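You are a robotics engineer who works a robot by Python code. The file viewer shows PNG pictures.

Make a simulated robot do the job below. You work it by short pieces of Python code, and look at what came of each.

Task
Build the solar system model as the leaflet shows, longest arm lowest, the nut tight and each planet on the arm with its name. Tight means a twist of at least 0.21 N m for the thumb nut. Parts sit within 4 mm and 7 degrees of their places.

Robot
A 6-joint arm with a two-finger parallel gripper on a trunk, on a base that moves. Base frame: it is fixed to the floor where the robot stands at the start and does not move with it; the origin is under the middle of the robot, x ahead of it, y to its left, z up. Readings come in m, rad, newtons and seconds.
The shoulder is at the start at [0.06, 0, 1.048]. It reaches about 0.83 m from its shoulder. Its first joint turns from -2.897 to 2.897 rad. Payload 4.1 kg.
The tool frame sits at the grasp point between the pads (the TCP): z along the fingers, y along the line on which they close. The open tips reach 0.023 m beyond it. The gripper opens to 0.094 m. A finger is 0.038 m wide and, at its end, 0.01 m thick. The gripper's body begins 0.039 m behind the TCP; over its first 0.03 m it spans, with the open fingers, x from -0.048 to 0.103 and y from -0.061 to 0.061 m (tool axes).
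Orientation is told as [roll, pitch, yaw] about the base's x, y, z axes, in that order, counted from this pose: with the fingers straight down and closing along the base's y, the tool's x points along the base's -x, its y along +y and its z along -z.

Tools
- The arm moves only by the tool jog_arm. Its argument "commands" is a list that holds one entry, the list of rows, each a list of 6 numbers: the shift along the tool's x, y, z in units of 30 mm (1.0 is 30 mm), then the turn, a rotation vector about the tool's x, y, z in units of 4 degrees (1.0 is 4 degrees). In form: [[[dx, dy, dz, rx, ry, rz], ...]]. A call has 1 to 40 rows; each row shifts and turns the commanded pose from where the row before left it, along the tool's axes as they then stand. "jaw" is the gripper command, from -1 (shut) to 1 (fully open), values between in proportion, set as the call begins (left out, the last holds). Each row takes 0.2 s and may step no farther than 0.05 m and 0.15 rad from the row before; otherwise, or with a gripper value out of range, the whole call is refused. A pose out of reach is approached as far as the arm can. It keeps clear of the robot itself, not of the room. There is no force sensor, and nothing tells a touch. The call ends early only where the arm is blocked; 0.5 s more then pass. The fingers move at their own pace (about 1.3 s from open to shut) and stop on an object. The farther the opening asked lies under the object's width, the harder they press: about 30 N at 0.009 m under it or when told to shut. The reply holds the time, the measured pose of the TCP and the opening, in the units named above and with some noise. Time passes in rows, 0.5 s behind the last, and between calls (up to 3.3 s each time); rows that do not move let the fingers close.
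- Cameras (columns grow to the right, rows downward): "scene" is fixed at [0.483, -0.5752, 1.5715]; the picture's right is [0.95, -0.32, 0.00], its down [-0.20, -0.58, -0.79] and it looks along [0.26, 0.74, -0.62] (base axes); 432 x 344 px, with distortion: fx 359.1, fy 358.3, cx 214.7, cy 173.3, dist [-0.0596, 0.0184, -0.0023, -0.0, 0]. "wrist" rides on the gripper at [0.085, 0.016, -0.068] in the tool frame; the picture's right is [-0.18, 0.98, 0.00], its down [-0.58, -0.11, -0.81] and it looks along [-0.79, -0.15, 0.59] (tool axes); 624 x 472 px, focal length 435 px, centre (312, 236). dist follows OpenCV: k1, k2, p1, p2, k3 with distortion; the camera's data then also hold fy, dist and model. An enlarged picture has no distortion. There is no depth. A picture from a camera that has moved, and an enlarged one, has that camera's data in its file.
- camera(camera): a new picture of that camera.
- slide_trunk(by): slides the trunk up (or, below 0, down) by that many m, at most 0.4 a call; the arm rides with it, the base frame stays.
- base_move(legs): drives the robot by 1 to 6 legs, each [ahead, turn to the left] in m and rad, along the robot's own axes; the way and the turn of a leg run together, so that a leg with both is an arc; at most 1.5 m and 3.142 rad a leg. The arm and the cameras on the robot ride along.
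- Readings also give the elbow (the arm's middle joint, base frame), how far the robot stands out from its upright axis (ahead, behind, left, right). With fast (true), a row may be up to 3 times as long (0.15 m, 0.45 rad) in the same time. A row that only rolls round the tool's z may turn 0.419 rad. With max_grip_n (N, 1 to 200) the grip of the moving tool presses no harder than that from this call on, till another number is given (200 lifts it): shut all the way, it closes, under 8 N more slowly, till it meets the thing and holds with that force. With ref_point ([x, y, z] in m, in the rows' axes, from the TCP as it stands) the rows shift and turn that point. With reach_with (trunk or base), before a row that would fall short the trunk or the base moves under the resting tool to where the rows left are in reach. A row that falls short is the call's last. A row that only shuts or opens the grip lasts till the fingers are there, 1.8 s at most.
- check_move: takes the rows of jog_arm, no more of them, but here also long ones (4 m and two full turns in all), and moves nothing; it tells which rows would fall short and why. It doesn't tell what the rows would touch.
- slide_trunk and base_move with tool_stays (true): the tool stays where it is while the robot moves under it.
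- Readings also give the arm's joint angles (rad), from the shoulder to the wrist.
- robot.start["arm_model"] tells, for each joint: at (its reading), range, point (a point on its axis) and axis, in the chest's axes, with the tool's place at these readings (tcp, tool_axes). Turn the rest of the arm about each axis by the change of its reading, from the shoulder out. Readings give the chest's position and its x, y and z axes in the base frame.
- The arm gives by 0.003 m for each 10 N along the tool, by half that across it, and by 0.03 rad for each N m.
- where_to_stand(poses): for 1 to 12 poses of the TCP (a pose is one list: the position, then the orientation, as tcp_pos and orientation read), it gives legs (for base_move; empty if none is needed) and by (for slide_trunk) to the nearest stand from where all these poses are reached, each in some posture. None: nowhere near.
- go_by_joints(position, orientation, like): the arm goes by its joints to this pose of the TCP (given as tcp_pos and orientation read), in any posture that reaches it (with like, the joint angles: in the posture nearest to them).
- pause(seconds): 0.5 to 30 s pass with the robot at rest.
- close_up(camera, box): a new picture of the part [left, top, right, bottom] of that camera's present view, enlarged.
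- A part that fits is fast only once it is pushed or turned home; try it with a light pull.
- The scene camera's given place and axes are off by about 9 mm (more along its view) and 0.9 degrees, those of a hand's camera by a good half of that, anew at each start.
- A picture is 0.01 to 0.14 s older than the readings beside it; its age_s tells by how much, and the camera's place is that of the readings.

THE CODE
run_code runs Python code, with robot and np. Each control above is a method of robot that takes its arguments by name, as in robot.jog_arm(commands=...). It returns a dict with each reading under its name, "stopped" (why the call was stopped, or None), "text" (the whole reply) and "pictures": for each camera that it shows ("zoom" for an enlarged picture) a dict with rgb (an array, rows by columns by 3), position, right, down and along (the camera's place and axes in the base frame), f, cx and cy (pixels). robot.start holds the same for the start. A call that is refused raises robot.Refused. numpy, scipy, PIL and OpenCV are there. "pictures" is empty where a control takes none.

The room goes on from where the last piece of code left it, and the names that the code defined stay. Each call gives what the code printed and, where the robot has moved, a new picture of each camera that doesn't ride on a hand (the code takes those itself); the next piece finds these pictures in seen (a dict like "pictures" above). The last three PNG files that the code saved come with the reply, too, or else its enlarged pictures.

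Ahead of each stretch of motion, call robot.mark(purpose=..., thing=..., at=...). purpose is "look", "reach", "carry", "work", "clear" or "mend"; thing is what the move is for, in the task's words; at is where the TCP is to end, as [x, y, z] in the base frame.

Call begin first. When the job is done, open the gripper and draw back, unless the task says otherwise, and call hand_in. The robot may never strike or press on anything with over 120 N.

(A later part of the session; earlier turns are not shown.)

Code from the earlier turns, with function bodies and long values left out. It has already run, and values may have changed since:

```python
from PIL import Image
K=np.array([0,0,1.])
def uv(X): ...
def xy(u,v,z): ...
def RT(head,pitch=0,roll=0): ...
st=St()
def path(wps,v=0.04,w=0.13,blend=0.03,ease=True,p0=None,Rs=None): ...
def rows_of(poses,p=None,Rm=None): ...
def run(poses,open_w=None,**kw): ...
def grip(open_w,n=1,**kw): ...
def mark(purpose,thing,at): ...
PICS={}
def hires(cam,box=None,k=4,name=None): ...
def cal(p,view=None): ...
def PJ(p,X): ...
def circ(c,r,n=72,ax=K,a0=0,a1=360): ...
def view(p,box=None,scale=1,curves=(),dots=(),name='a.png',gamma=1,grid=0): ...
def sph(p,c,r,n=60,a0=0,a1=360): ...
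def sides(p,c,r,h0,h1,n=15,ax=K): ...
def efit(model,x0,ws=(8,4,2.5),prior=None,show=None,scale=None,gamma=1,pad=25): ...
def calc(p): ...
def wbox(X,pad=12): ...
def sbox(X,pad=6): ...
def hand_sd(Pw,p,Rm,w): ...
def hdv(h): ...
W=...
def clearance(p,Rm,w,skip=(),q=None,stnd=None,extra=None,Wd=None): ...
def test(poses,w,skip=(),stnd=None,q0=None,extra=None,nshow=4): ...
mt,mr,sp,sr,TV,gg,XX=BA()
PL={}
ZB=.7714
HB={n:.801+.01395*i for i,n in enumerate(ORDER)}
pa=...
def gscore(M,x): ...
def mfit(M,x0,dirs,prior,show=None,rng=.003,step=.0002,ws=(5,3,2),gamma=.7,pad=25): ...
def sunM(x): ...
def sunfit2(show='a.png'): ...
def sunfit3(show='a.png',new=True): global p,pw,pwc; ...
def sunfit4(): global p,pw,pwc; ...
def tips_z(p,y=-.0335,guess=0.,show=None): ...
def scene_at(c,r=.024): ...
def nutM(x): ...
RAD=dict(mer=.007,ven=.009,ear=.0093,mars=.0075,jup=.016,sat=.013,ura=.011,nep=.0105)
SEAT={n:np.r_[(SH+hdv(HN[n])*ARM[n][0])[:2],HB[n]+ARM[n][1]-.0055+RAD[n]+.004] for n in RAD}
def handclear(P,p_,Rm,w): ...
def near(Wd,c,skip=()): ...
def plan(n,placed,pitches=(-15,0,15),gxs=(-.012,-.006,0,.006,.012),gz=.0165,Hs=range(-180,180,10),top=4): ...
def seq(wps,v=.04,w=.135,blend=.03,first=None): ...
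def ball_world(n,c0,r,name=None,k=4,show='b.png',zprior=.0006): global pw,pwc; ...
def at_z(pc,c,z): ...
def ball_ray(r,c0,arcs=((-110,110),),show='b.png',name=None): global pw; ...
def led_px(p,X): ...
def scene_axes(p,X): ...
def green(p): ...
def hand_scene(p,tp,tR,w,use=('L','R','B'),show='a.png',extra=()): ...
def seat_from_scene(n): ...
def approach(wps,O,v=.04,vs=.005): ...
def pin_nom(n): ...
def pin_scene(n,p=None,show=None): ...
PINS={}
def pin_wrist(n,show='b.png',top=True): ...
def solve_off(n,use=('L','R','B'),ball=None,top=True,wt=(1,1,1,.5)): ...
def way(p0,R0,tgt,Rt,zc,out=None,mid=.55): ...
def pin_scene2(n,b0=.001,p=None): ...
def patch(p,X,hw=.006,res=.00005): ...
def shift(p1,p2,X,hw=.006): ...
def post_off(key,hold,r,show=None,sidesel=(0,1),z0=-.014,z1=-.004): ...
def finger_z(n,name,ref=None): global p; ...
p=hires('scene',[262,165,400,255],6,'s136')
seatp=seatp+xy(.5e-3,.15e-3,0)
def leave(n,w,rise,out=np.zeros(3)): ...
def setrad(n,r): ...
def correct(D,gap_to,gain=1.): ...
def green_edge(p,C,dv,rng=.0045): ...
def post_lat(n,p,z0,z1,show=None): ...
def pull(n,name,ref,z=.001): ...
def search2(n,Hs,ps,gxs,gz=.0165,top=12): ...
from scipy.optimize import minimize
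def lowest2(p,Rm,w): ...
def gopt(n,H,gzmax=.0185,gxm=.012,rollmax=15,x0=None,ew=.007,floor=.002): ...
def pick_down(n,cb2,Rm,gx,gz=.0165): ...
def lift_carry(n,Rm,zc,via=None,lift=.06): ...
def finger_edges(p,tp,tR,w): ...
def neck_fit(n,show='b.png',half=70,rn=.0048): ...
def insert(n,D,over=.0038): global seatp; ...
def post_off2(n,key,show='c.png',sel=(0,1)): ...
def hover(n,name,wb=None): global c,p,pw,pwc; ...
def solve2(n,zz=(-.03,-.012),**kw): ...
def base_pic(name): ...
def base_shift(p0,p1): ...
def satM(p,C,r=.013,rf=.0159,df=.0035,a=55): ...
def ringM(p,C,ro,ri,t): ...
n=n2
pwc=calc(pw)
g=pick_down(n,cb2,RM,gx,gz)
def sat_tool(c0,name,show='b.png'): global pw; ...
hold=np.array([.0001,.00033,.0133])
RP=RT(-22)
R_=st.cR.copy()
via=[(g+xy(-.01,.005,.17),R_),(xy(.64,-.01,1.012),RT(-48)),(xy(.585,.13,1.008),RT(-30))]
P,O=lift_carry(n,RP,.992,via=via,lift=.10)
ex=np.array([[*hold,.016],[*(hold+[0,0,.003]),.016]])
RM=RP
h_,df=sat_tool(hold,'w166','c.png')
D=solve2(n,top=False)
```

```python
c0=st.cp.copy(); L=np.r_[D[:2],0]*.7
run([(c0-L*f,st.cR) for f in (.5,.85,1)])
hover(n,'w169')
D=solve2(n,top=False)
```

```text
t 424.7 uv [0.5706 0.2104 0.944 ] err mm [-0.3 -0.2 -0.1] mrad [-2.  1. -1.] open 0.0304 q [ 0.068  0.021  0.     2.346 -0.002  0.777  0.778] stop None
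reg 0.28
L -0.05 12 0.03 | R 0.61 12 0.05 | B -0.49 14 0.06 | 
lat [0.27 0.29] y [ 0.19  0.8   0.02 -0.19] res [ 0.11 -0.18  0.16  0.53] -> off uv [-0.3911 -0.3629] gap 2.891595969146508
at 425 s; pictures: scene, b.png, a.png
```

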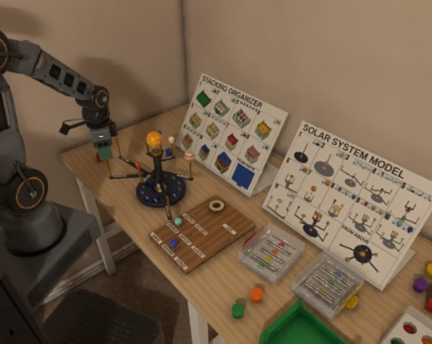

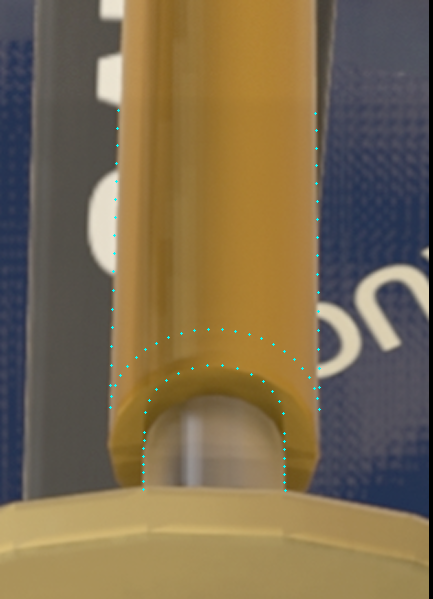

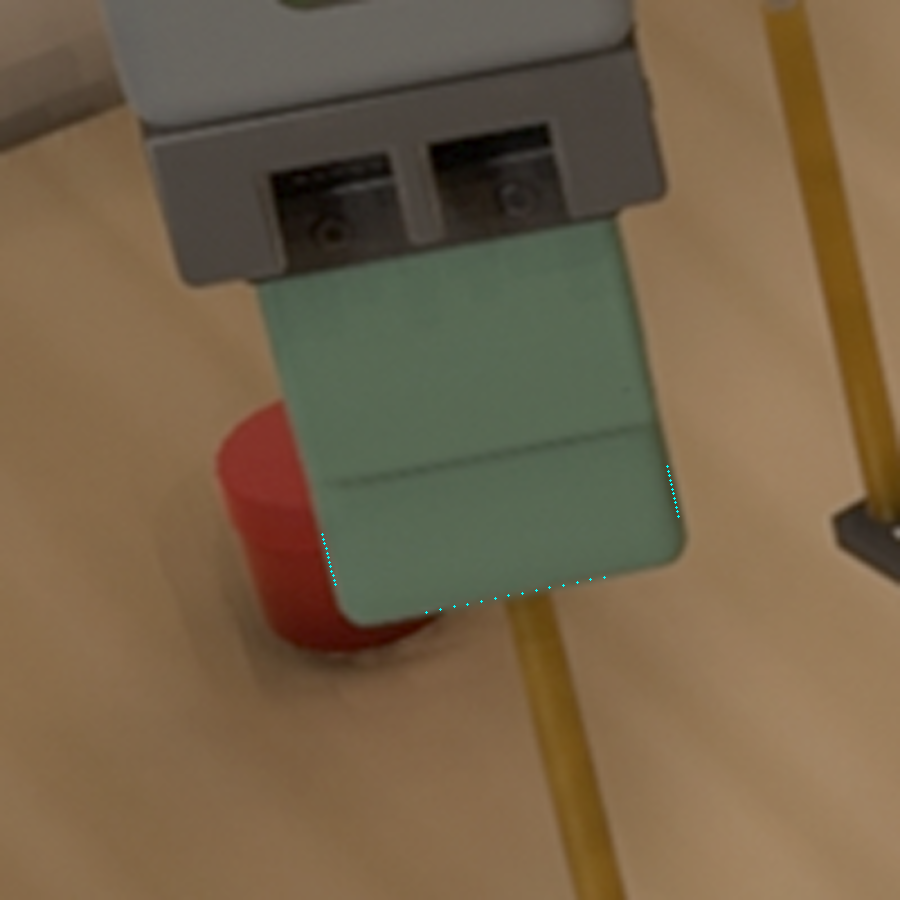

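```python
b0=base_pic('b169')
D=np.array([0,0,RAD[n]+.004+.0021])
insert(n,D,over=.0024)
e=finger_z(n,'s170','s169')
print(post_off2(n,'w170b'))
h_,df=sat_tool(hold,'w170','b.png'); print(h_*1e3,df)
b1=base_pic('b170'); print(base_shift(b0,b1))
c=seatp+st.cR@hold; q=PJ(p,c)[0]; view(p,[q[0]-100,q[1]-80,q[0]+100,q[1]+180],3.5,gamma=.7,name='a.png');
```

```text
t 426.4 uv [0.5713 0.2096 0.9363] err mm [ 0.3 -1.   2.2] mrad [-0.  1. -2.] open 0.0304 q [0.07  0.042 0.    2.354 0.    0.747 0.777] stop None
L 0.03 12 0.06 | R 0.64 12 0.04 | B -0.14 14 0.05 | 
cmd z -2.40 lat 0.34 B -0.14 arm [-0.1  -0.23  1.  ]
0.03405584447573853
[ 0.0684  0.3345 13.269 ] 0.0033941922112806027
[array([ 0., -0.]), array([-0., -0.]), array([-0., -0.]), array([-0.01, -0.  ])]
at 426 s; pictures: scene, c.png, b.png, a.png
```

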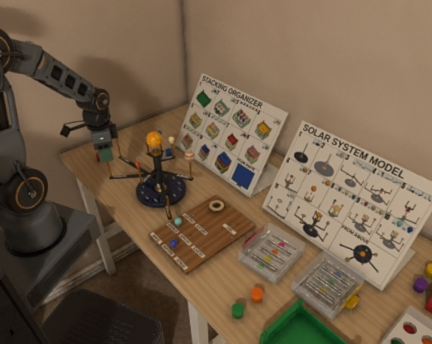

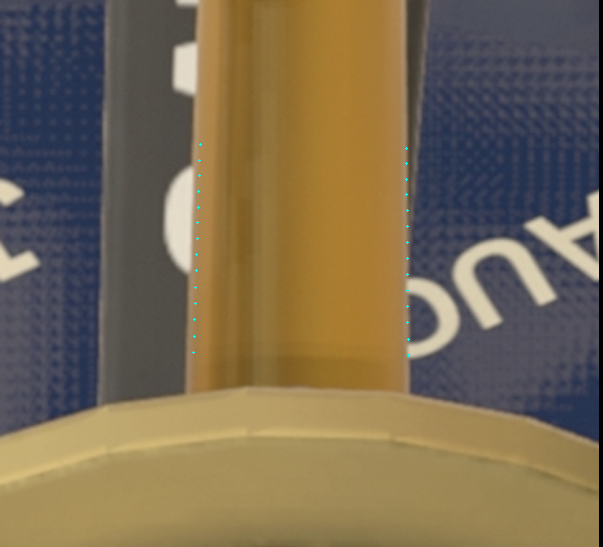

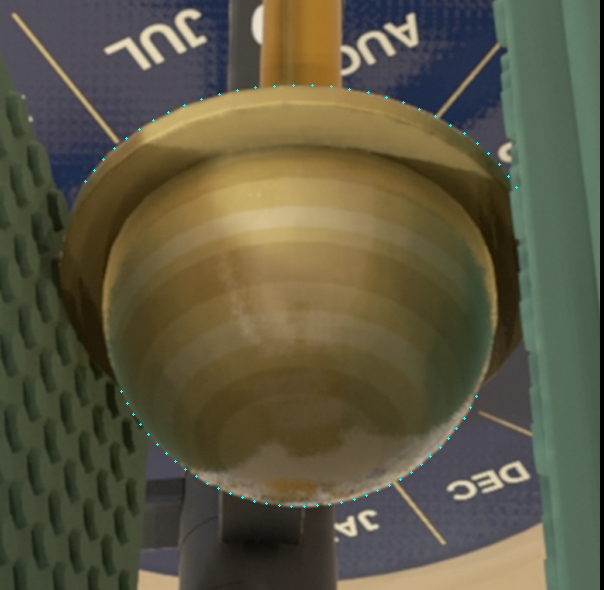

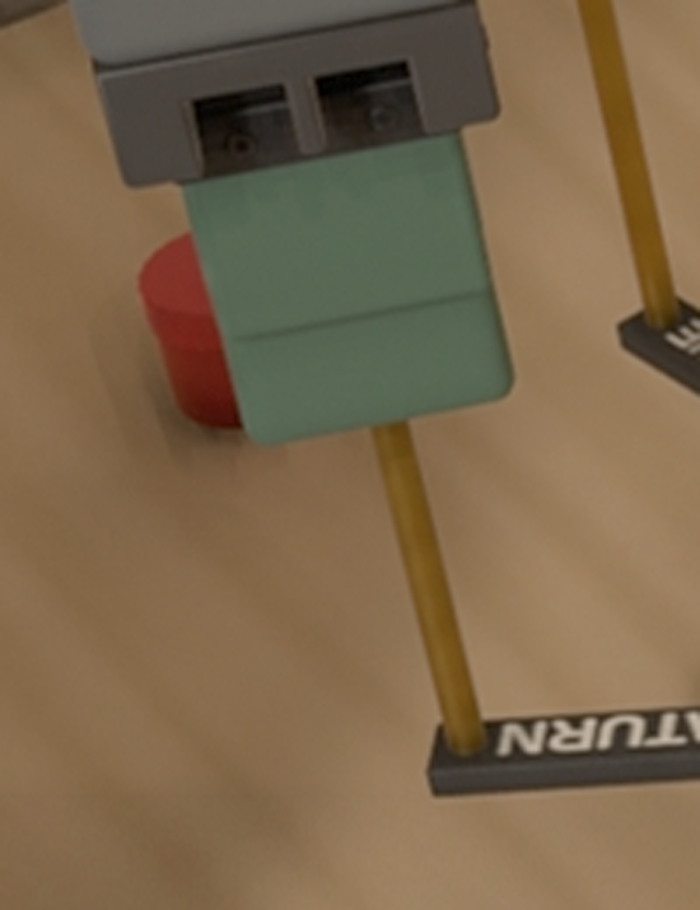

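```python
e=pull(n,'s171','s170',.0018)
print(post_off2(n,'w171b'))
print('post',[round(1e3*post_lat(n,cal(PICS[k]),-.04,-.025),2) for k in('s169','s170','s171')])
```

```text
t 427.3 uv [0.5716 0.2095 0.9368] err mm [ 0.6 -1.1 -1.5] mrad [-0.  3. -2.] open 0.0304 q [0.07  0.038 0.    2.353 0.    0.75  0.777] stop None
L 0.19 12 0.09 | R 0.86 12 0.05 | B 0.14 14 0.04 | 
cmd z 1.80 lat 0.53 B 0.14 arm [0.07 0.27 1.  ]
0.10917918022324519
post [np.float64(0.3), np.float64(0.13), np.float64(0.27)]
at 427 s; pictures: scene, c.png
```

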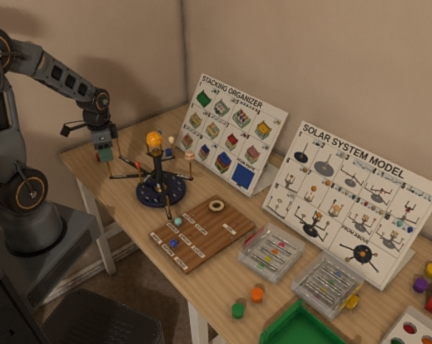

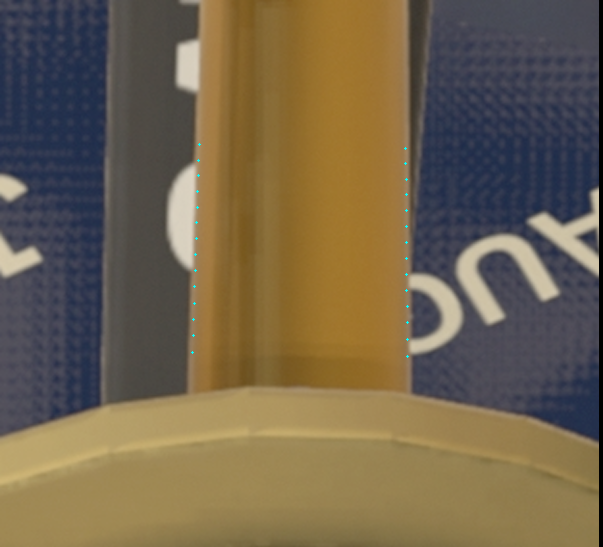

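```python
W['p_sat']=np.array([[*SEAT['sat'],.016]])
def gopt(n,H,gzmax=.0175,gxm=.0115,rollmax=20,x0=None,ew=.007,floor=.0025,pm=40):
    r=RAD[n]; w=2*r+ew; c=PL[n][:3]; P=near(W,c,('p_'+n,)); best=None
    def ev(x):
        Rm=RT(H,x[0],x[1]); p=c-Rm@[x[2]*1e-3,0,x[3]*1e-3]
        return min(handclear(P,p+k*K,Rm,w) for k in(0,.02,.05))*1e3,(lowest2(p,Rm,w)-ZB)*1e3
    def f(x): d,fl=ev(x); return -min(d,11)+10*max(0,floor*1e3-fl)+.04*abs(x[0])+.06*abs(x[1])
    for s in x0 or ([-12,0,8,17],[12,0,-8,17],[0,-10,8,17]):
        o=minimize(f,s,method='Nelder-Mead',bounds=[(-pm,pm),(-rollmax,rollmax),(-gxm*1e3,gxm*1e3),(13,gzmax*1e3)],options=dict(maxfev=200,initial_simplex=np.array(s)+np.vstack([np.zeros(4),np.diag([-5,-4,3,-1.])])))
        if best is None or o.fun<best.fun: best=o
    return H,np.round(best.x,1),np.round(ev(best.x),1)
for H in (-70,-60,-50,-40,-30,-20,-10,10,20,30,40,-120,-130,-140,-150,-160,-170): print(*gopt('ura',H))
```

```text
-70 [ -4.2 -12.8  11.5  17.5] [-2.5  2.5]
-60 [-14.3   0.   11.5  17.5] [-0.2  2.5]
-50 [-14.3  -0.   11.5  17.5] [3.4 2.5]
-40 [-14.3   0.   11.5  17.5] [6.6 2.5]
-30 [-14.3   0.   11.5  17.5] [9.4 2.5]
-20 [-14.1  -0.3  11.5  17.5] [7.7 2.5]
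-10 [-14.3  -0.1  11.5  17.5] [3.  2.5]
10 [-5.2 11.4 11.5 17.5] [-1.4  2.5]
20 [-7.4  8.6 11.5 17.5] [-2.8  2.5]
30 [-7.7  8.3 11.5 17.5] [-4.3  2.5]
40 [ 0.  18.4 11.5 17.5] [-4.4  2.5]
-120 [ -0.3 -18.1  10.6  17.5] [-5.8  2.5]
-130 [ -0.3 -13.9 -11.4  15.8] [-5.3  2.5]
-140 [ -0.  -18.4 -11.5  17.5] [-4.4  2.5]
-150 [  7.6  -8.3 -11.5  17.5] [-4.3  2.5]
-160 [  6.6  -8.9 -11.5  17.2] [-3.   2.5]
-170 [  3.4 -13.8 -11.5  17.5] [-1.4  2.5]
at 427 s; pictures: none, as the robot has not moved
```

```python
def boxedges(lo,hi,m=6):
    out=[]; lo=np.array(lo); hi=np.array(hi)
    for ax in range(3):
        o=[i for i in range(3) if i!=ax]
        for a in(lo[o[0]],hi[o[0]]):
            for b in(lo[o[1]],hi[o[1]]):
                A=np.zeros(3);A[o]=a,b;B=A.copy();A[ax]=lo[ax];B[ax]=hi[ax]; out.append(np.linspace(A,B,m))
    return np.vstack(out)
def handpts():
    return [boxedges((-.027,-.047,-.092),(.027,.047,-.039)),boxedges((-.016,-.016,-.026),(.016,.016,.002),4)@mr.T+mt,np.linspace((.08,.014,-.08),(.03,.005,-.092),14),circ(np.array([0,0,-.085]),.042,40),circ(np.array([0,0,-.125]),.042,40)]
ph=cal(hires('scene',sbox([st.cp+st.cR@[.11,0,-.07],st.cp+st.cR@[-.05,0,-.14],st.cp+st.cR@[0,0,.02]],8),6,'s172'))
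view(ph,scale=2.6,gamma=.6,name='a.png',curves=[st.cp+X@st.cR.T for X in handpts()])
c_=[]
for k,v in PICS.items():
    if v.get('cam')=='scene' and 'tR' in v:
        X=v['tp']+v['tR']@[.06,.01,-.085]; q=PJ(cal(v),X)[0]; hh,ww=v['rgb'].shape[:2]
        if 30<q[0]<ww-30 and 30<q[1]<hh-30: c_.append((k,round(np.degrees(np.arctan2(*uv(-v['tR'][:,0])[1::-1]))),round(v['f'])))
print(c_)
```

```text
[('s0g', -22, 1035), ('s1', -22, 692), ('s_nep', 12, 2107), ('s13', 179, 1406), ('s16', 179, 2109), ('s22', 0, 2130), ('s23', 0, 2130), ('s30', -2, 2130), ('s33', 90, 2133), ('s35', 22, 2130), ('s36', 23, 2130), ('s40', 22, 2136), ('s67', 135, 2134), ('s75', 64, 2136), ('s83', -30, 2133), ('s86', -80, 2127), ('s159', -30, 2139), ('s160', -30, 2142), ('s161', -30, 2142), ('s162', -30, 2142), ('s167', -22, 2117), ('s168', -22, 2116), ('s169', -22, 2117), ('s170', -22, 2119), ('s171', -22, 2119), ('s172', -22, 2103)]
at 427 s; pictures: a.png
```

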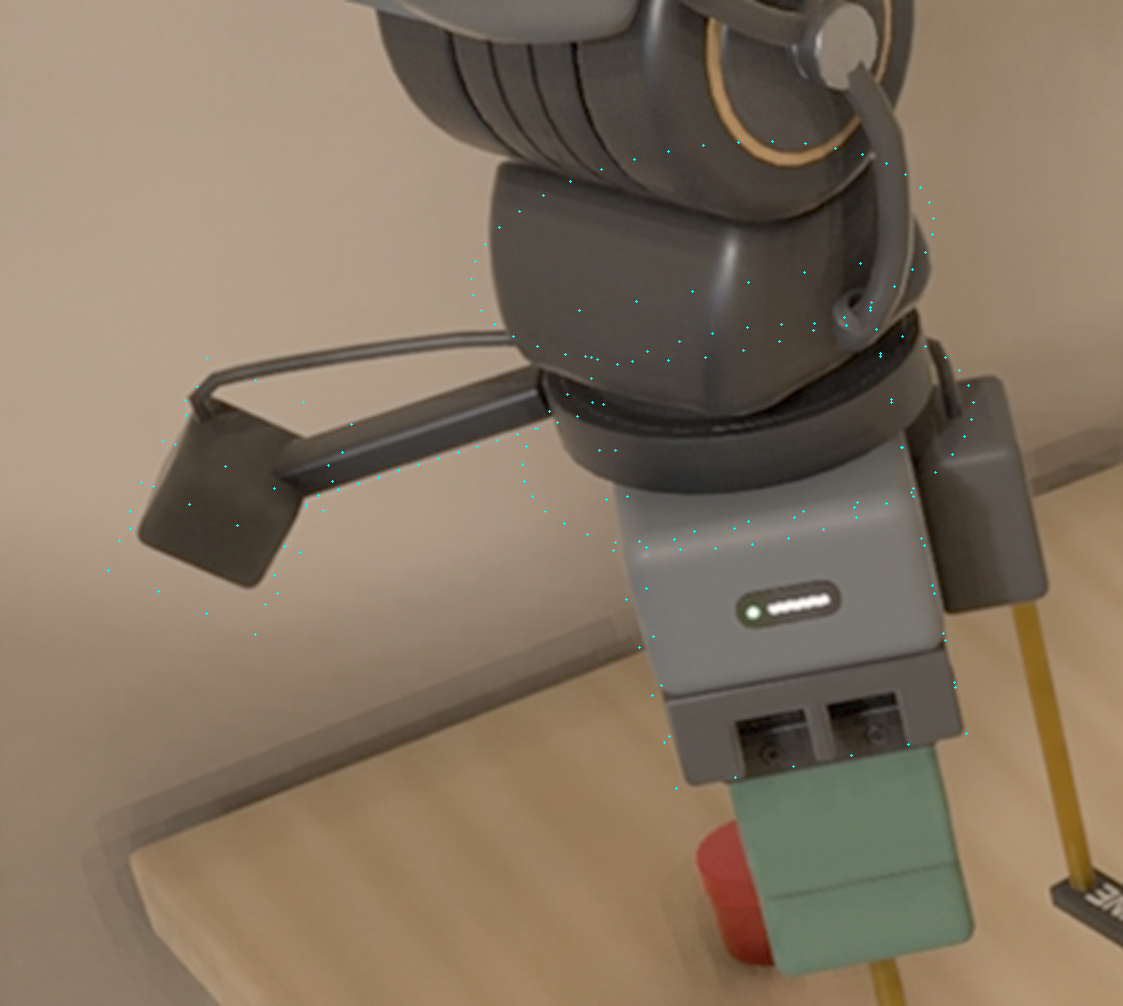

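```python
ims=[]
for k in('s75','s33','s13'):
    v=cal(PICS[k]); q=PJ(v,v['tp']+v['tR']@[.05,.01,-.08])[0]; s=v['f']/2130
    ims.append(view(v,[q[0]-110*s,q[1]-110*s,q[0]+110*s,q[1]+110*s],2/s,gamma=.55,name=None,curves=[v['tp']+X@v['tR'].T for X in handpts()[1:3]]))
h=min(i.shape[0] for i in ims); Image.fromarray(np.hstack([i[:h] for i in ims])).save('a.png')
n2='ura'; w=2*RAD[n2]+.007; Pu=W['ura']
for H,pt_,gx,gz in((-30,-14,.0115,.0175),(-28,-14,.0115,.0175),(-25,-14,.0115,.0175),(-28,-12,.0115,.017),(-28,-10,.0115,.017),(-28,-14,.009,.017)):
    Rm=RT(H,pt_); g=PL[n2][:3]-Rm@[gx,0,gz]; res={}
    for k in np.arange(0,.14,.01):
        for a,b in hand_sd(Pu[:,:3],g+k*K,Rm,w).items(): res[a]=min(res.get(a,(99,0)),(round(float((b-Pu[:,3]).min())*1e3,1),round(k,2)))
    print(H,pt_,gx,gz,'floor %.1f'%((lowest2(g,Rm,w)-ZB)*1e3),res)
```

```text
-30 -14 0.0115 0.0175 floor 2.7 {'finger': (8.9, np.float64(0.03)), 'housing': (19.5, np.float64(0.0)), 'box': (71.4, np.float64(0.0)), 'cam': (11.1, np.float64(0.0)), 'flange': (17.0, np.float64(0.0))}
-28 -14 0.0115 0.0175 floor 2.7 {'finger': (9.4, np.float64(0.03)), 'housing': (19.9, np.float64(0.0)), 'box': (71.8, np.float64(0.0)), 'cam': (10.4, np.float64(0.0)), 'flange': (17.2, np.float64(0.0))}
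-25 -14 0.0115 0.0175 floor 2.7 {'finger': (9.6, np.float64(0.03)), 'housing': (20.3, np.float64(0.01)), 'box': (72.2, np.float64(0.0)), 'cam': (9.2, np.float64(0.0)), 'flange': (17.5, np.float64(0.0))}
-28 -12 0.0115 0.017 floor 3.1 {'finger': (9.2, np.float64(0.04)), 'housing': (17.7, np.float64(0.01)), 'box': (70.3, np.float64(0.0)), 'cam': (9.7, np.float64(0.0)), 'flange': (13.4, np.float64(0.0))}
-28 -10 0.0115 0.017 floor 4.1 {'finger': (9.3, np.float64(0.02)), 'housing': (15.7, np.float64(0.0)), 'box': (69.0, np.float64(0.0)), 'cam': (9.0, np.float64(0.0)), 'flange': (9.8, np.float64(0.0))}
-28 -14 0.009 0.017 floor 2.8 {'finger': (6.9, np.float64(0.03)), 'housing': (17.3, np.float64(0.0)), 'box': (69.4, np.float64(0.0)), 'cam': (9.9, np.float64(0.0)), 'flange': (14.7, np.float64(0.0))}
at 427 s; pictures: a.png
```

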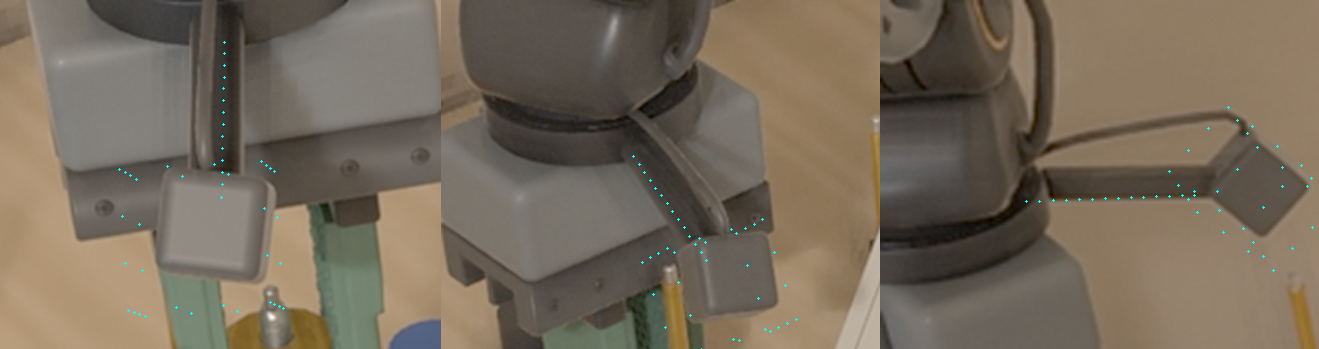

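```python
RM2=RT(-28,-12); gx,gz=.0115,.017; w=2*RAD[n2]+.0075
g=PL[n2][:3]-RM2@[gx,0,gz]; off=hdv(-28)*.004; O=(g+.03*K+off,RM2)
cp0=st.cp.copy(); st.cp=cp0+.045*K
wps=[(xy(.585,.11,1.015),RT(-24,-4)),(xy(.645,-.045,.99),RM2),(g+.14*K+off*2,RM2),(O[0]+.02*K+off*.5,RM2)]
P2=approach(wps,O,v=.036,vs=.01); st.cp=cp0
P1=[(cp0+.045*f*K,st.cR) for f in (.1,.32,.65,1)]
test(P1,.04,skip=('p_sat','sat'),nshow=3); test(P2,.04,nshow=4); test(P2[-8:],w,nshow=4)
test([(g+k*K+off*k/.03,RM2) for k in(.03,.02,.01,0)],w,skip=('p_ura',))
S=SEAT[n2]-RM2@[gx,0,gz]
test([(S+k*K,RM2) for k in (.06,.03,.01,0,-.003)],w,skip=('p_ura','ura'),nshow=3)
print(np.round([uv(a) for a,_ in P2],3)); print(robot.check_move(commands=[rows_of(P1+P2+[(g,RM2)])])['text'][:200])
```

```text
n 4 ikerr 0.0000 qend [ 0.07 -0.06  0.    2.3   0.    0.9   0.78] min|q6| 0.76 q4 2.30..2.35 maxstep 0.05 [(80.4, 'p_mer', 'box', 0), (84.3, 'p_mars', 'housing', 0), (84.3, 'p_sun', 'box', 0)]
n 18 ikerr 0.0000 qend [0.88 0.63 0.   1.9  0.02 0.82 0.06] min|q6| 0.82 q4 1.86..2.30 maxstep 0.11 [(14.3, 'ura', 'finger', 15), (20.4, 'p_ura', 'finger', 17), (26.7, 'p_sat', 'finger', 0), (41.0, 'p_mars', 'finger', 5)]
n 8 ikerr 0.0000 qend [0.88 0.63 0.   1.9  0.02 0.82 0.06] min|q6| 0.82 q4 1.87..1.90 maxstep 0.08 [(13.1, 'ura', 'finger', 6), (17.3, 'p_ura', 'finger', 7), (52.8, 'p_jup', 'housing', 1), (54.7, 'p_nep', 'finger', 7)]
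n 4 ikerr 0.0000 qend [0.88 0.69 0.   1.9  0.02 0.75 0.06] min|q6| 0.75 q4 1.90..1.90 maxstep 0.02 [(9.7, 'ura', 'cam', 3), (45.1, 'p_nep', 'finger', 3), (52.5, 'p_jup', 'drum', 3), (59.7, 'jup', 'housing', 3)]
n 5 ikerr 0.0000 qend [0.9  0.36 0.   1.99 0.01 1.   0.05] min|q6| 1.00 q4 1.93..1.99 maxstep 0.08 [(73.9, 'p_jup', 'housing', 4), (91.3, 'jup', 'housing', 4), (95.0, 'p_mars', 'housing', 4)]
[[ 0.573  0.195  0.988]
 [ 0.578  0.162  0.998]
 [ 0.582  0.13   1.008]
 [ 0.59   0.099  1.012]
 [ 0.602  0.067  1.008]
 [ 0.614  0.036  1.003]
 [ 0.626  0.005  0.998]
 [ 0.638 -0.026  0.992]
 [ 0.649 -0.049  0.976]
 [ 0.657 -0.062  0.948]
 [ 0.66  -0.067  0.915]
 [ 0.659 -0.066  0.881]
 [ 0.659 -0.066  0.859]
 [ 0.659 -0.066  0.851]
 [ 0.658 -0.066  0.844]
 [ 0.658 -0.065  0.837]
 [ 0.657 -0.065  0.833]
 [ 0.657 -0.065  0.831]]
every row is in reach
at 427 s; pictures: scene
```

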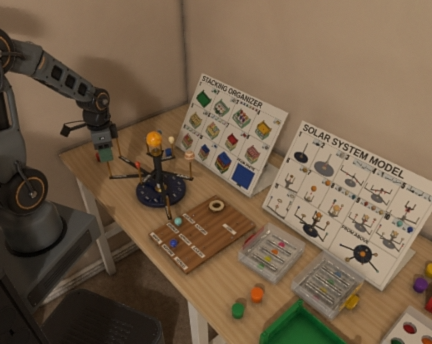

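```python
leave('sat',.040,.045)
n=n2; RM=RM2; mark('reach','Uranus',g)
run(P2,w)
pf=calc(hires('wrist',None,1,'w173f')); view(pf,scale=1.3,name='a.png',curves=[W['ura'][:,:3],sph(pf,PL[n][:3],RAD[n],20)]);
cb=ball_world(n,PL[n][:3],RAD[n],name='w173',k=4); cb2=at_z(pwc,cb,ZB+.004+RAD[n]); print(uv(cb),uv(cb2),uv(PL[n][:3]),efit.med)
ph=cal(hires('scene',sbox([PL[n][:3],SEAT[n]+.03*K],24),6,'s173')); view(ph,scale=2,gamma=.6,name='c.png');
```

```text
t 428.1 uv [0.5716 0.2103 0.9368] err mm [ 0.6 -0.4 -1.5] mrad [-0.  3. -2.] open 0.0404 q [0.07  0.037 0.    2.351 0.    0.754 0.777] stop None
 t 429.3 uv [0.5704 0.2118 0.9857] err mm [-0.6  1.2  2.4] mrad [-0.  1. -2.] open 0.0404 q [ 0.068 -0.066  0.     2.297  0.     0.911  0.777] stop None
 t 433.4 uv [ 0.6563 -0.0648  0.8318] err mm [-0.8  0.2  1.2] mrad [-3.6  2.9 -3.4] open 0.0298 q [0.876 0.623 0.    1.899 0.017 0.831 0.063] stop None
[ 0.6402 -0.0567  0.7857] [ 0.64   -0.0564  0.7864] [ 0.6405 -0.0562  0.7864] 0.16168263534950908
at 433 s; pictures: scene, a.png, b.png, c.png
```

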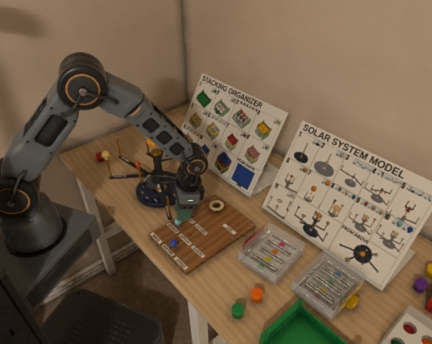

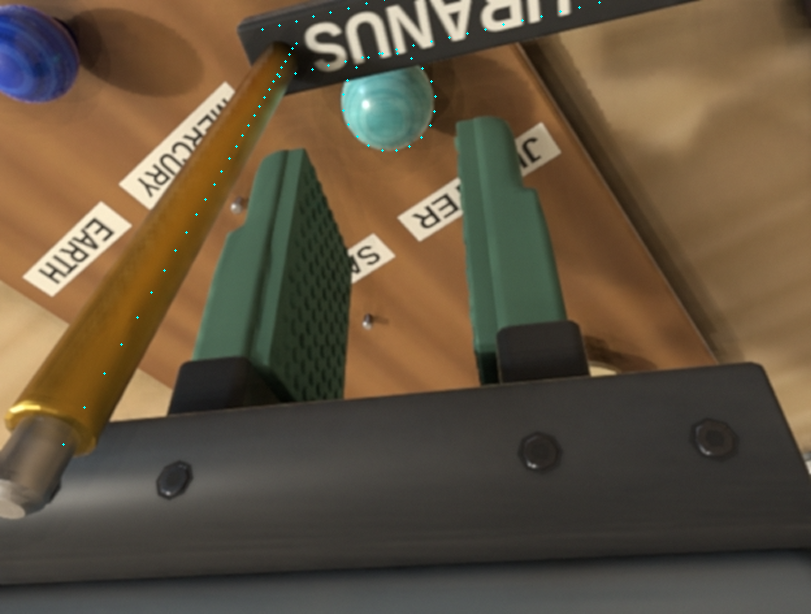

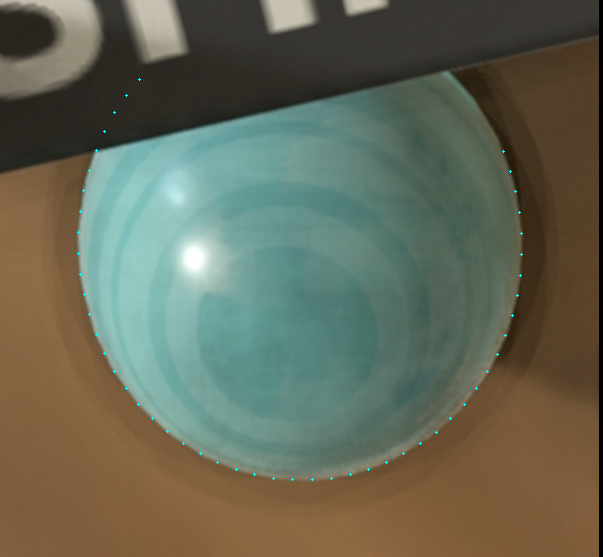

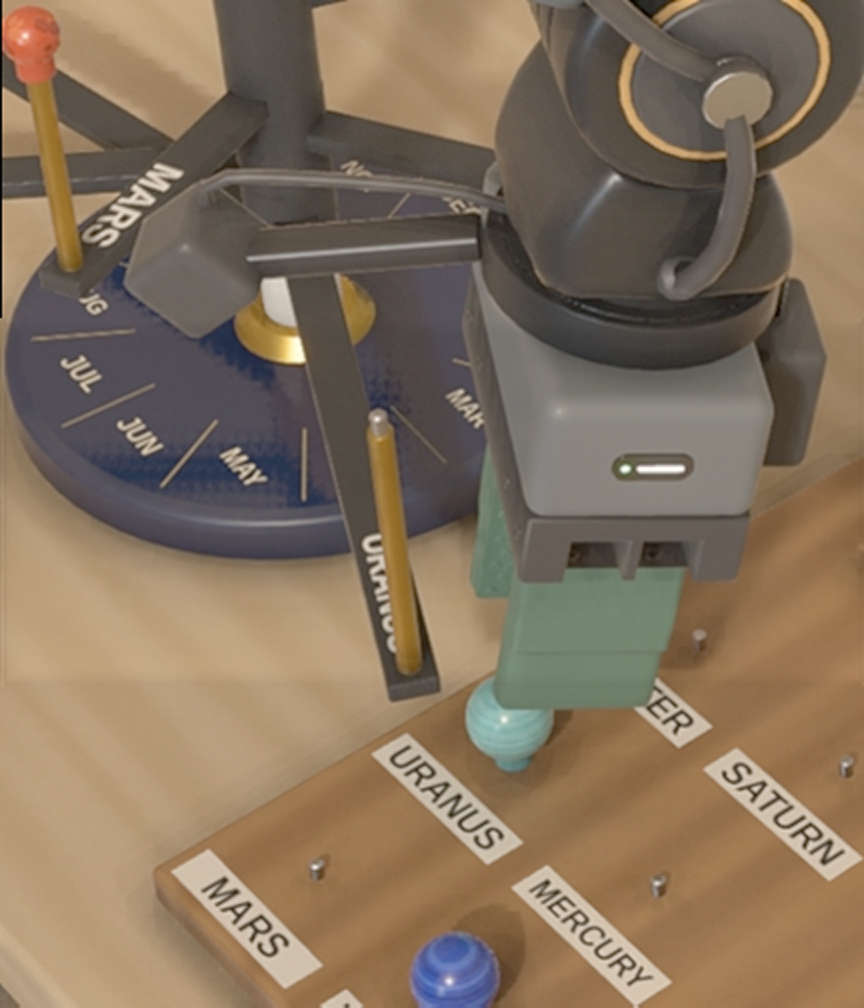

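```python
g=pick_down(n,cb2,RM,gx,gz)
grip(0)
c0=st.cR.T@(cb2-st.cp)
hold,rr=ball_ray(RAD[n],np.array([c0[0],.0003,c0[2]]),arcs=((-55,60),),name='w174'); print(c0*1e3,hold*1e3,rr,efit.med,(mt+(hold-mt)*RAD[n]/rr)*1e3)
ph=cal(hires('scene',sbox([PL[n][:3],SEAT[n]+.03*K],24),6,'s174')); view(ph,scale=2,gamma=.6,name='c.png');
W['p_ura']=np.array([[9,9,9,.009]])
```

```text
t 434.8 uv [ 0.654  -0.0638  0.8023] err mm [ 1.1 -0.2  1.7] mrad [-3.8  0.9 -3.4] open 0.0298 q [0.878 0.689 0.    1.904 0.019 0.759 0.061] stop None
 t 435.5 uv [ 0.654  -0.0639  0.8022] err mm [ 1.1 -0.3  1.6] mrad [-3.8  0.9 -3.4] open 0.0202 q [0.878 0.689 0.    1.904 0.019 0.757 0.061] stop None
[11.5  0.3 17. ] [12.1106  0.4266 17.5399] 0.0109585807197414 0.16144157123046435 [11.8298  0.3569 17.8785]
at 436 s; pictures: scene, b.png, c.png
```

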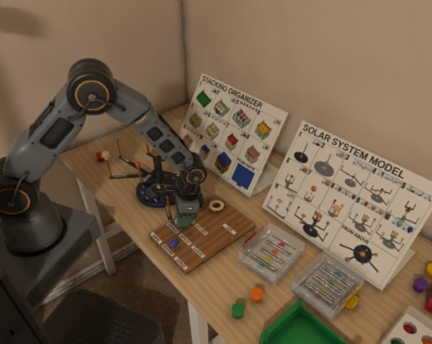

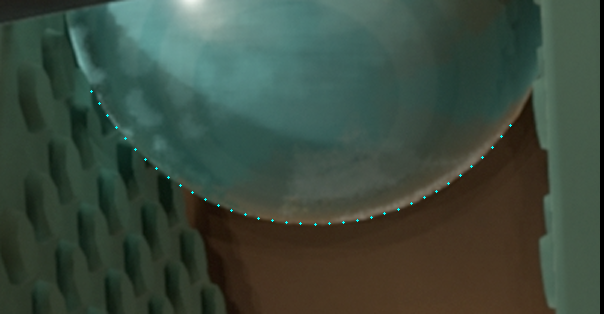

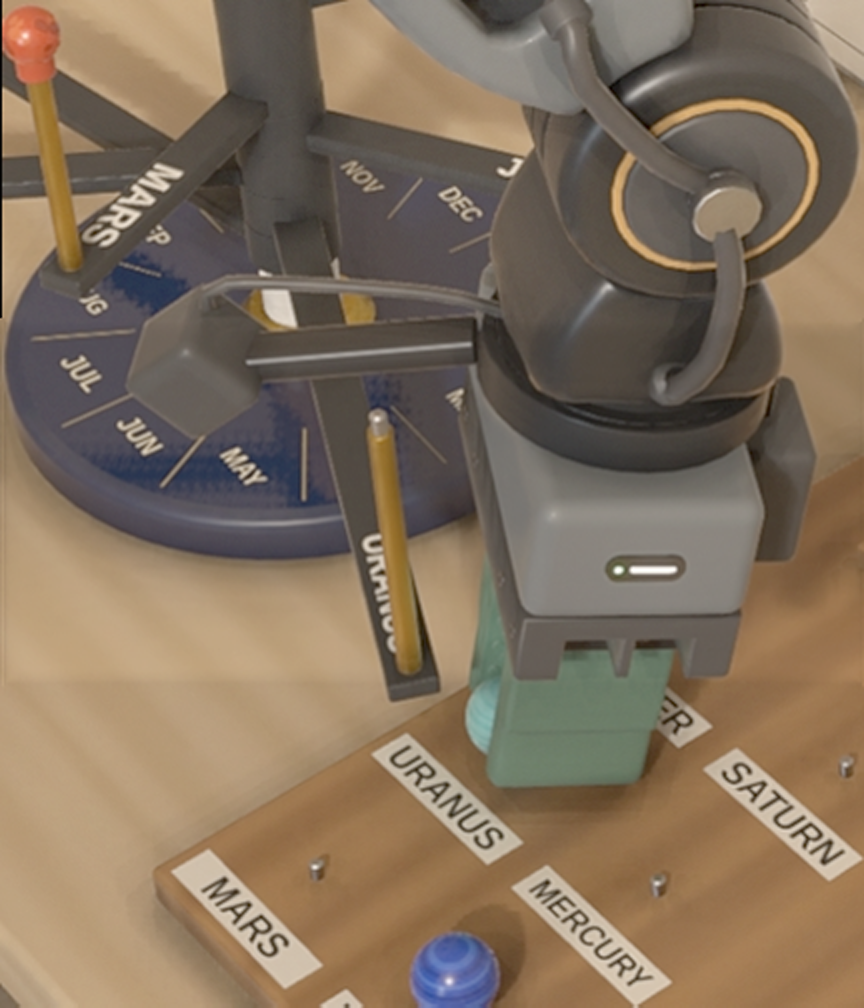

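```python
hold=np.array([.01195,.00037,.0177]); p0=st.cp.copy()
O=(SEAT[n]+.0115*K-RM@hold,RM)
a=[(p0+z*K+off*f,RM) for z,f in ((.004,0),(.011,0),(.024,.6))]
wps=[(p0+.06*K+off*1.5,RM),(p0+.135*K+off*1.5,RM),((p0+O[0])/2*[1,1,0]+(O[0][2]+.034)*K,RM),(O[0]+.018*K,RM)]
P=a+path(wps,.034,.135,.02,ease=False,p0=a[-1][0],Rs=RM)+[(O[0]+z*K,RM) for z in (.009,.004,.0013,0)]
ex=np.array([[*hold,RAD[n]],[*(hold+st.cR.T@(-.004*K)),RAD[n]]])
test(P[:-5],.02,extra=ex,nshow=4); print([clearance(a_,b_,.02,extra=ex)[0] for a_,b_ in P]); print(np.round([uv(a_) for a_,_ in P],3))
```

```text
n 8 ikerr 0.0000 qend [0.89 0.33 0.   1.9  0.01 1.12 0.06] min|q6| 0.76 q4 1.87..1.91 maxstep 0.07 [(8.9, 'ura', 'cam', 0), (49.5, 'p_nep', 'finger', 0), (53.4, 'p_jup', 'drum', 0), (60.7, 'jup', 'housing', 0)]
[(8.9, 'ura', 'cam'), (10.8, 'ura', 'cam'), (9.5, 'ura', 'held'), (15.6, 'ura', 'held'), (16.8, 'ura', 'held'), (16.8, 'ura', 'held'), (20.6, 'ura', 'held'), (32.0, 'ura', 'held'), (24.6, 'ura', 'held'), (15.6, 'ura', 'held'), (10.6, 'ura', 'held'), (7.9, 'ura', 'held'), (6.6, 'ura', 'held')]
[[ 0.653 -0.064  0.805]
 [ 0.653 -0.064  0.812]
 [ 0.655 -0.065  0.825]
 [ 0.657 -0.066  0.853]
 [ 0.658 -0.066  0.882]
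 [ 0.658 -0.066  0.91 ]
 [ 0.655 -0.066  0.938]
 [ 0.644 -0.063  0.96 ]
 [ 0.628 -0.061  0.956]
 [ 0.628 -0.061  0.947]
 [ 0.628 -0.061  0.942]
 [ 0.628 -0.061  0.939]
 [ 0.628 -0.061  0.938]]
at 436 s; pictures: none, as the robot has not moved
```

```python
mark('carry','Uranus',SEAT[n]-RM@hold)
run(P)
h_,rr=ball_ray(RAD[n],hold,arcs=((-55,60),(120,235)),name='w175',show='c.png'); print('hold',h_*1e3,rr,(mt+(h_-mt)*RAD[n]/rr)*1e3)
hold=h_
hover(n,'w176')
D=solve2(n)
```

```text
t 438.3 uv [ 0.6269 -0.0616  0.9387] err mm [-0.9 -0.3  1. ] mrad [-3.8  0.9 -3.4] open 0.0201 q [0.897 0.325 0.    1.977 0.01  1.049 0.049] stop None
hold [11.9612  0.3627 17.7078] 0.010887478687915971 [11.192   0.1713 18.6354]
reg 0.26
L -1.32 9 0.62 | R 0.37 12 0.08 | B -0.12 14 0.09 | 
lat [-1.    0.05] y [-1.09 -1.02 -0.74  0.18] res [ 0.07 -0.08  0.1   0.22] -> off uv [0.0729 1.3931] gap 5.432399860234333
at 438 s; pictures: scene, c.png, b.png, a.png
```

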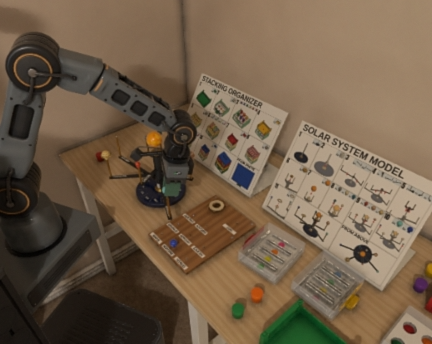

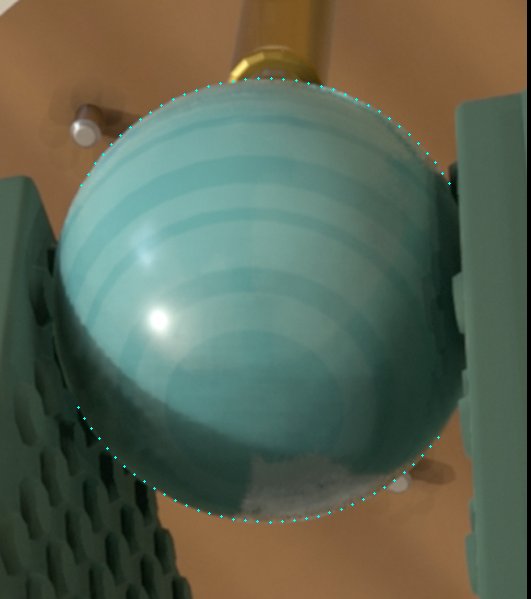

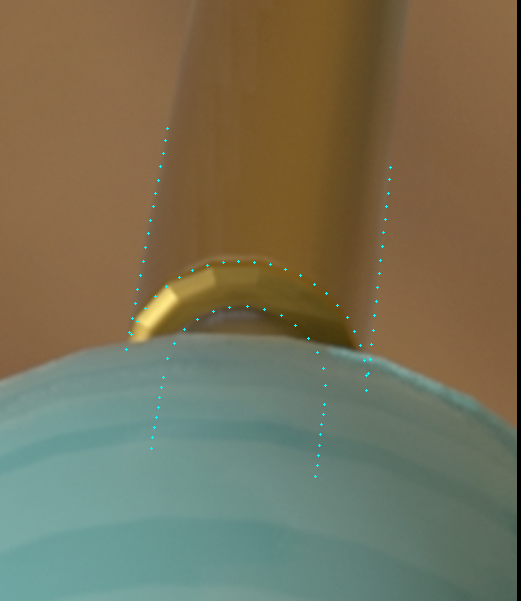

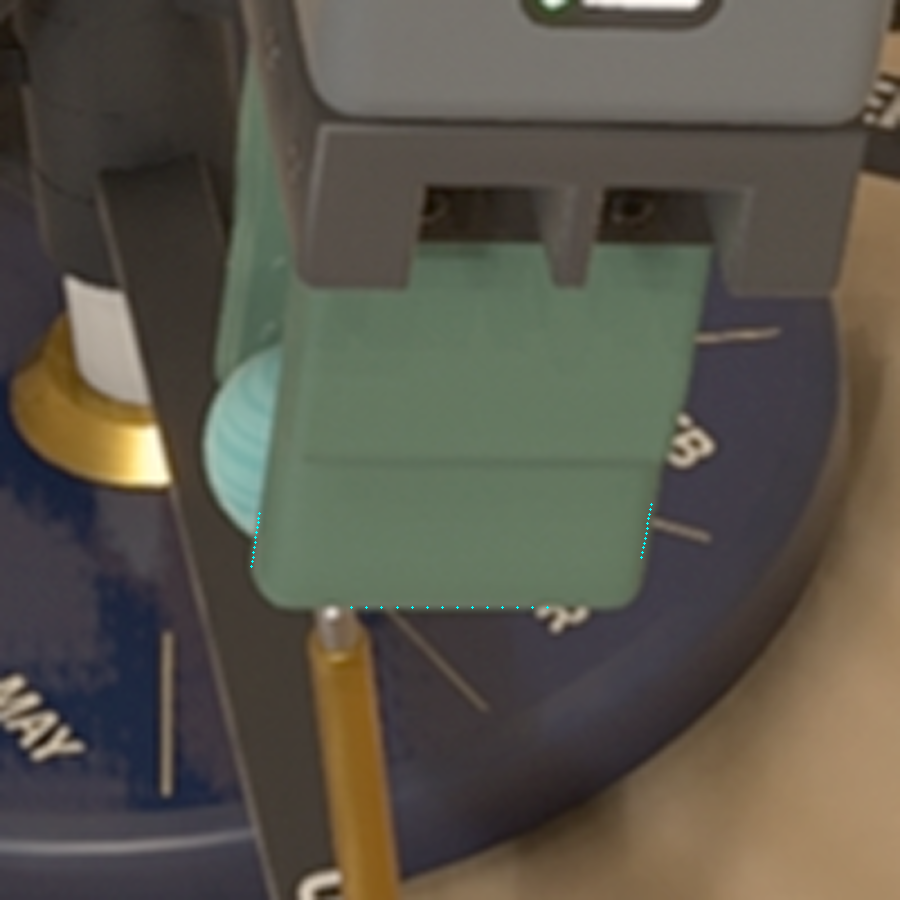

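```python
def ball_scene(n,a0=235,a1=310,show='a.png'):
    c=st.cp+st.cR@hold; l,upv=scene_axes(p,c)
    x=mfit(lambda x:[(p,sph(p,c+x[0]*l+x[1]*upv,RAD[n],30,a0,a1))],[0,0],[[1,0],[0,1]],(.003,.002),show,rng=.002,step=.0001,ws=(3,2),pad=30)
    return x
def solve3(n,xb,zz=(-.03,-.012),wv=True,side_only=False):
    c=st.cp+st.cR@hold; T=pin_nom(n); ls,us=scene_axes(p,T); reg=post_lat(n,p,*zz)-post_lat(n,pa,*zz)
    if side_only:
        lw,uw=scene_axes(pwc,T)
        xw=[mfit(lambda x:[(pwc,s_) for s_ in sides(pwc,T+x[0]*lw,.00295,-.026,-.012,16)],[0.],[[1]],(.004,),'b.png',rng=.0025,step=.0001,ws=(4,3,2),pad=120)[0],0]; wv=False
    else: xw,lw,uw=pin_wrist(n,top=False)
    A=np.array([lw,uw,ls,us]); y=np.array([-xw[0],-xw[1],xb[0]-PINS[n][0]-reg,xb[1]-PINS[n][1]]); w=np.array([1,1. if wv else 0,1,.5])
    d=np.linalg.lstsq(np.vstack([A*w[:,None],.05*np.eye(3)]),np.r_[y*w,0,0,0],rcond=None)[0]; D=c-T+d
    print('reg %.2f'%(reg*1e3),'y',np.round(y*1e3,2),'res',np.round((A@d-y)*1e3,2),'-> off uv',uv(D)[:2]*1e3,'gap',(D[2]-RAD[n]-.004)*1e3); return D
xb=ball_scene(n); print(xb*1e3)
D=solve3(n,xb)
```

```text
[0.0991 0.3273]
reg 0.26 y [-1.09 -1.02 -0.16  0.36] res [-0.06  0.1  -0.1  -0.2 ] -> off uv [0.4093 1.223 ] gap 5.09631158344261
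at 438 s; pictures: a.png, b.png
```

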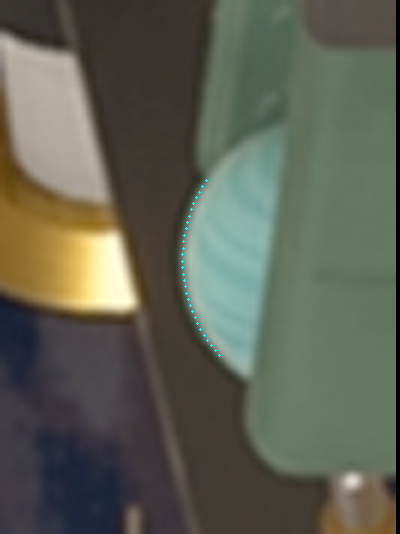

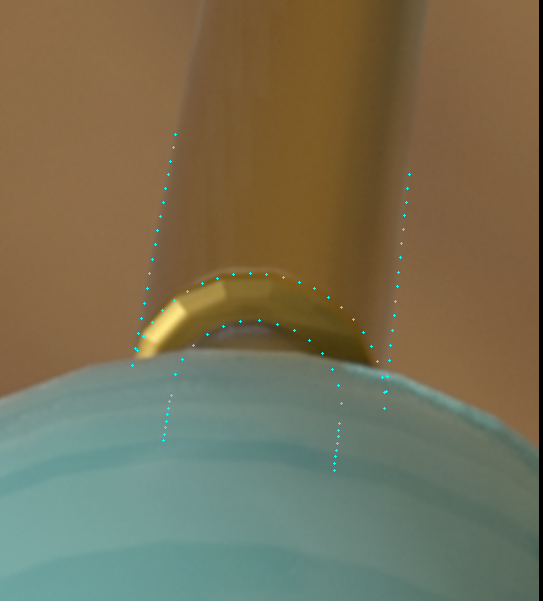

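```python
correct(D,.002,.8)
hover(n,'w177',wbox([pin_nom(n)-.005*K,pin_nom(n)-.03*K],30))
xb=ball_scene(n); print(xb*1e3)
print(hand_scene(p,st.cp,st.cR,st.r['opening'],('R','B'),show=None))
D=solve3(n,xb,side_only=True)
```

```text
shift [-0.3274 -0.9784 -0.    ] down 3.0963115834426094
 t 439.4 uv [ 0.6271 -0.0633  0.9354] err mm [-0.5 -1.1  0.8] mrad [-3.8  0.9 -3.4] open 0.0201 q [0.901 0.333 0.    1.979 0.009 1.038 0.047] stop None
[0.6507 0.1205]
R 1.05 12 0.07 | B -0.24 14 0.05 | 
{'R': np.float64(0.0010505876832903743), 'B': np.float64(-0.00024058906779392958)}
reg 0.25 y [-1.13  0.    0.4   0.16] res [ 0.   -0.2   0.    0.01] -> off uv [ 0.5399 -0.2767] gap 2.193858774224667
at 439 s; pictures: scene, a.png, b.png
```

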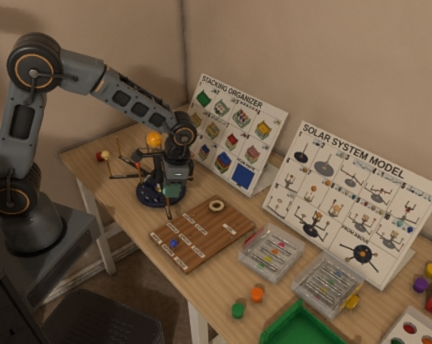

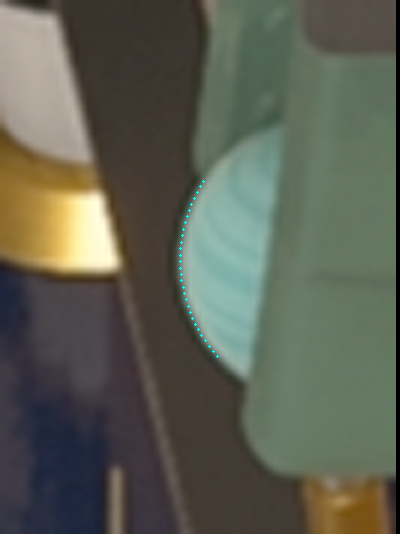

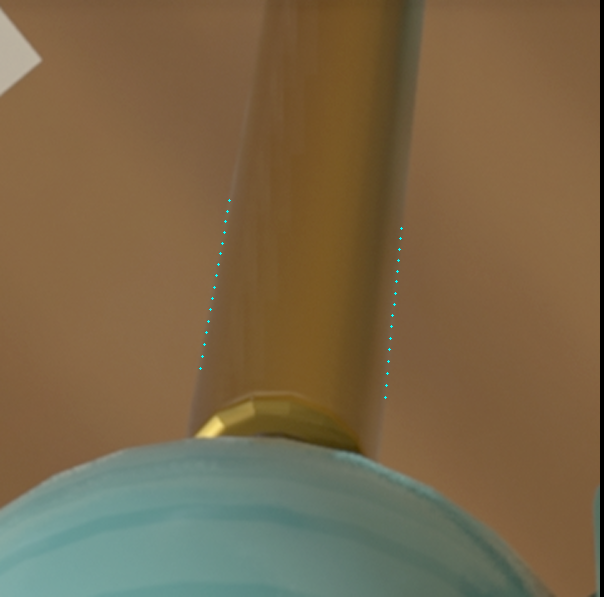

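```python
b0=base_pic('b177')
D[:2]*=.7
insert(n,D,over=.0029)
def finger_z(n,name,ref=None,use=('L','R','B')):
    global p
    c=seatp+st.cR@hold; p=cal(hires('scene',sbox([c+.04*K,c-.05*K],22),6,name))
    e=hand_scene(p,seatp,st.cR,st.r['opening'],use,show=None)
    base=np.r_[SEAT[n][:2],HB[n]+.005]
    print('cmd z %.2f'%((st.cp-seatp)[2]*1e3),'B %.2f'%(e['B']*1e3),'arm',np.round(shift(cal(PICS[ref]),p,base,.009),2) if ref else '')
    return e
e=finger_z(n,'s178','s177',('R','B'))
def post_off2(n,key,show='c.png',sel=(0,1),zz=(-.016,-.007)):
    pw_=hires('wrist',wbox([st.cp+st.cR@hold-(RAD[n]+.004-np.mean(zz))*K],26),6,key); pc=calc(pw_); X=st.cp+st.cR@hold-(RAD[n]+.004)*K; l,upv=scene_axes(pc,X)
    x=mfit(lambda x:[(pc,sides(pc,X+x[0]*l,.00295,*zz,14)[i]) for i in sel],[0.],[[1]],(.003,),show,rng=.0012,step=.0001,ws=(3,2),pad=100); return x[0]*1e3
print(post_off2(n,'w178b',zz=(-.024,-.011)))
b1=base_pic('b178'); print(base_shift(b0,b1))
c=seatp+st.cR@hold; q=PJ(p,c)[0]; view(p,[q[0]-100,q[1]-80,q[0]+100,q[1]+180],3.5,gamma=.7,name='a.png');
```

```text
t 441.5 uv [ 0.6268 -0.0638  0.9273] err mm [-0.4 -1.7  3.3] mrad [-3.6  2.9 -1.4] open 0.0201 q [0.901 0.349 0.    1.984 0.009 1.019 0.045] stop None
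R 1.14 12 0.07 | B -0.84 14 0.07 | 
cmd z -2.90 B -0.84 arm [ 0.21 -0.82  1.  ]
-0.19619540157951051
[array([0., 0.]), array([nan, nan]), array([-0.01, -0.01]), array([-2.51, -7.45])]
at 442 s; pictures: scene, c.png, a.png
```

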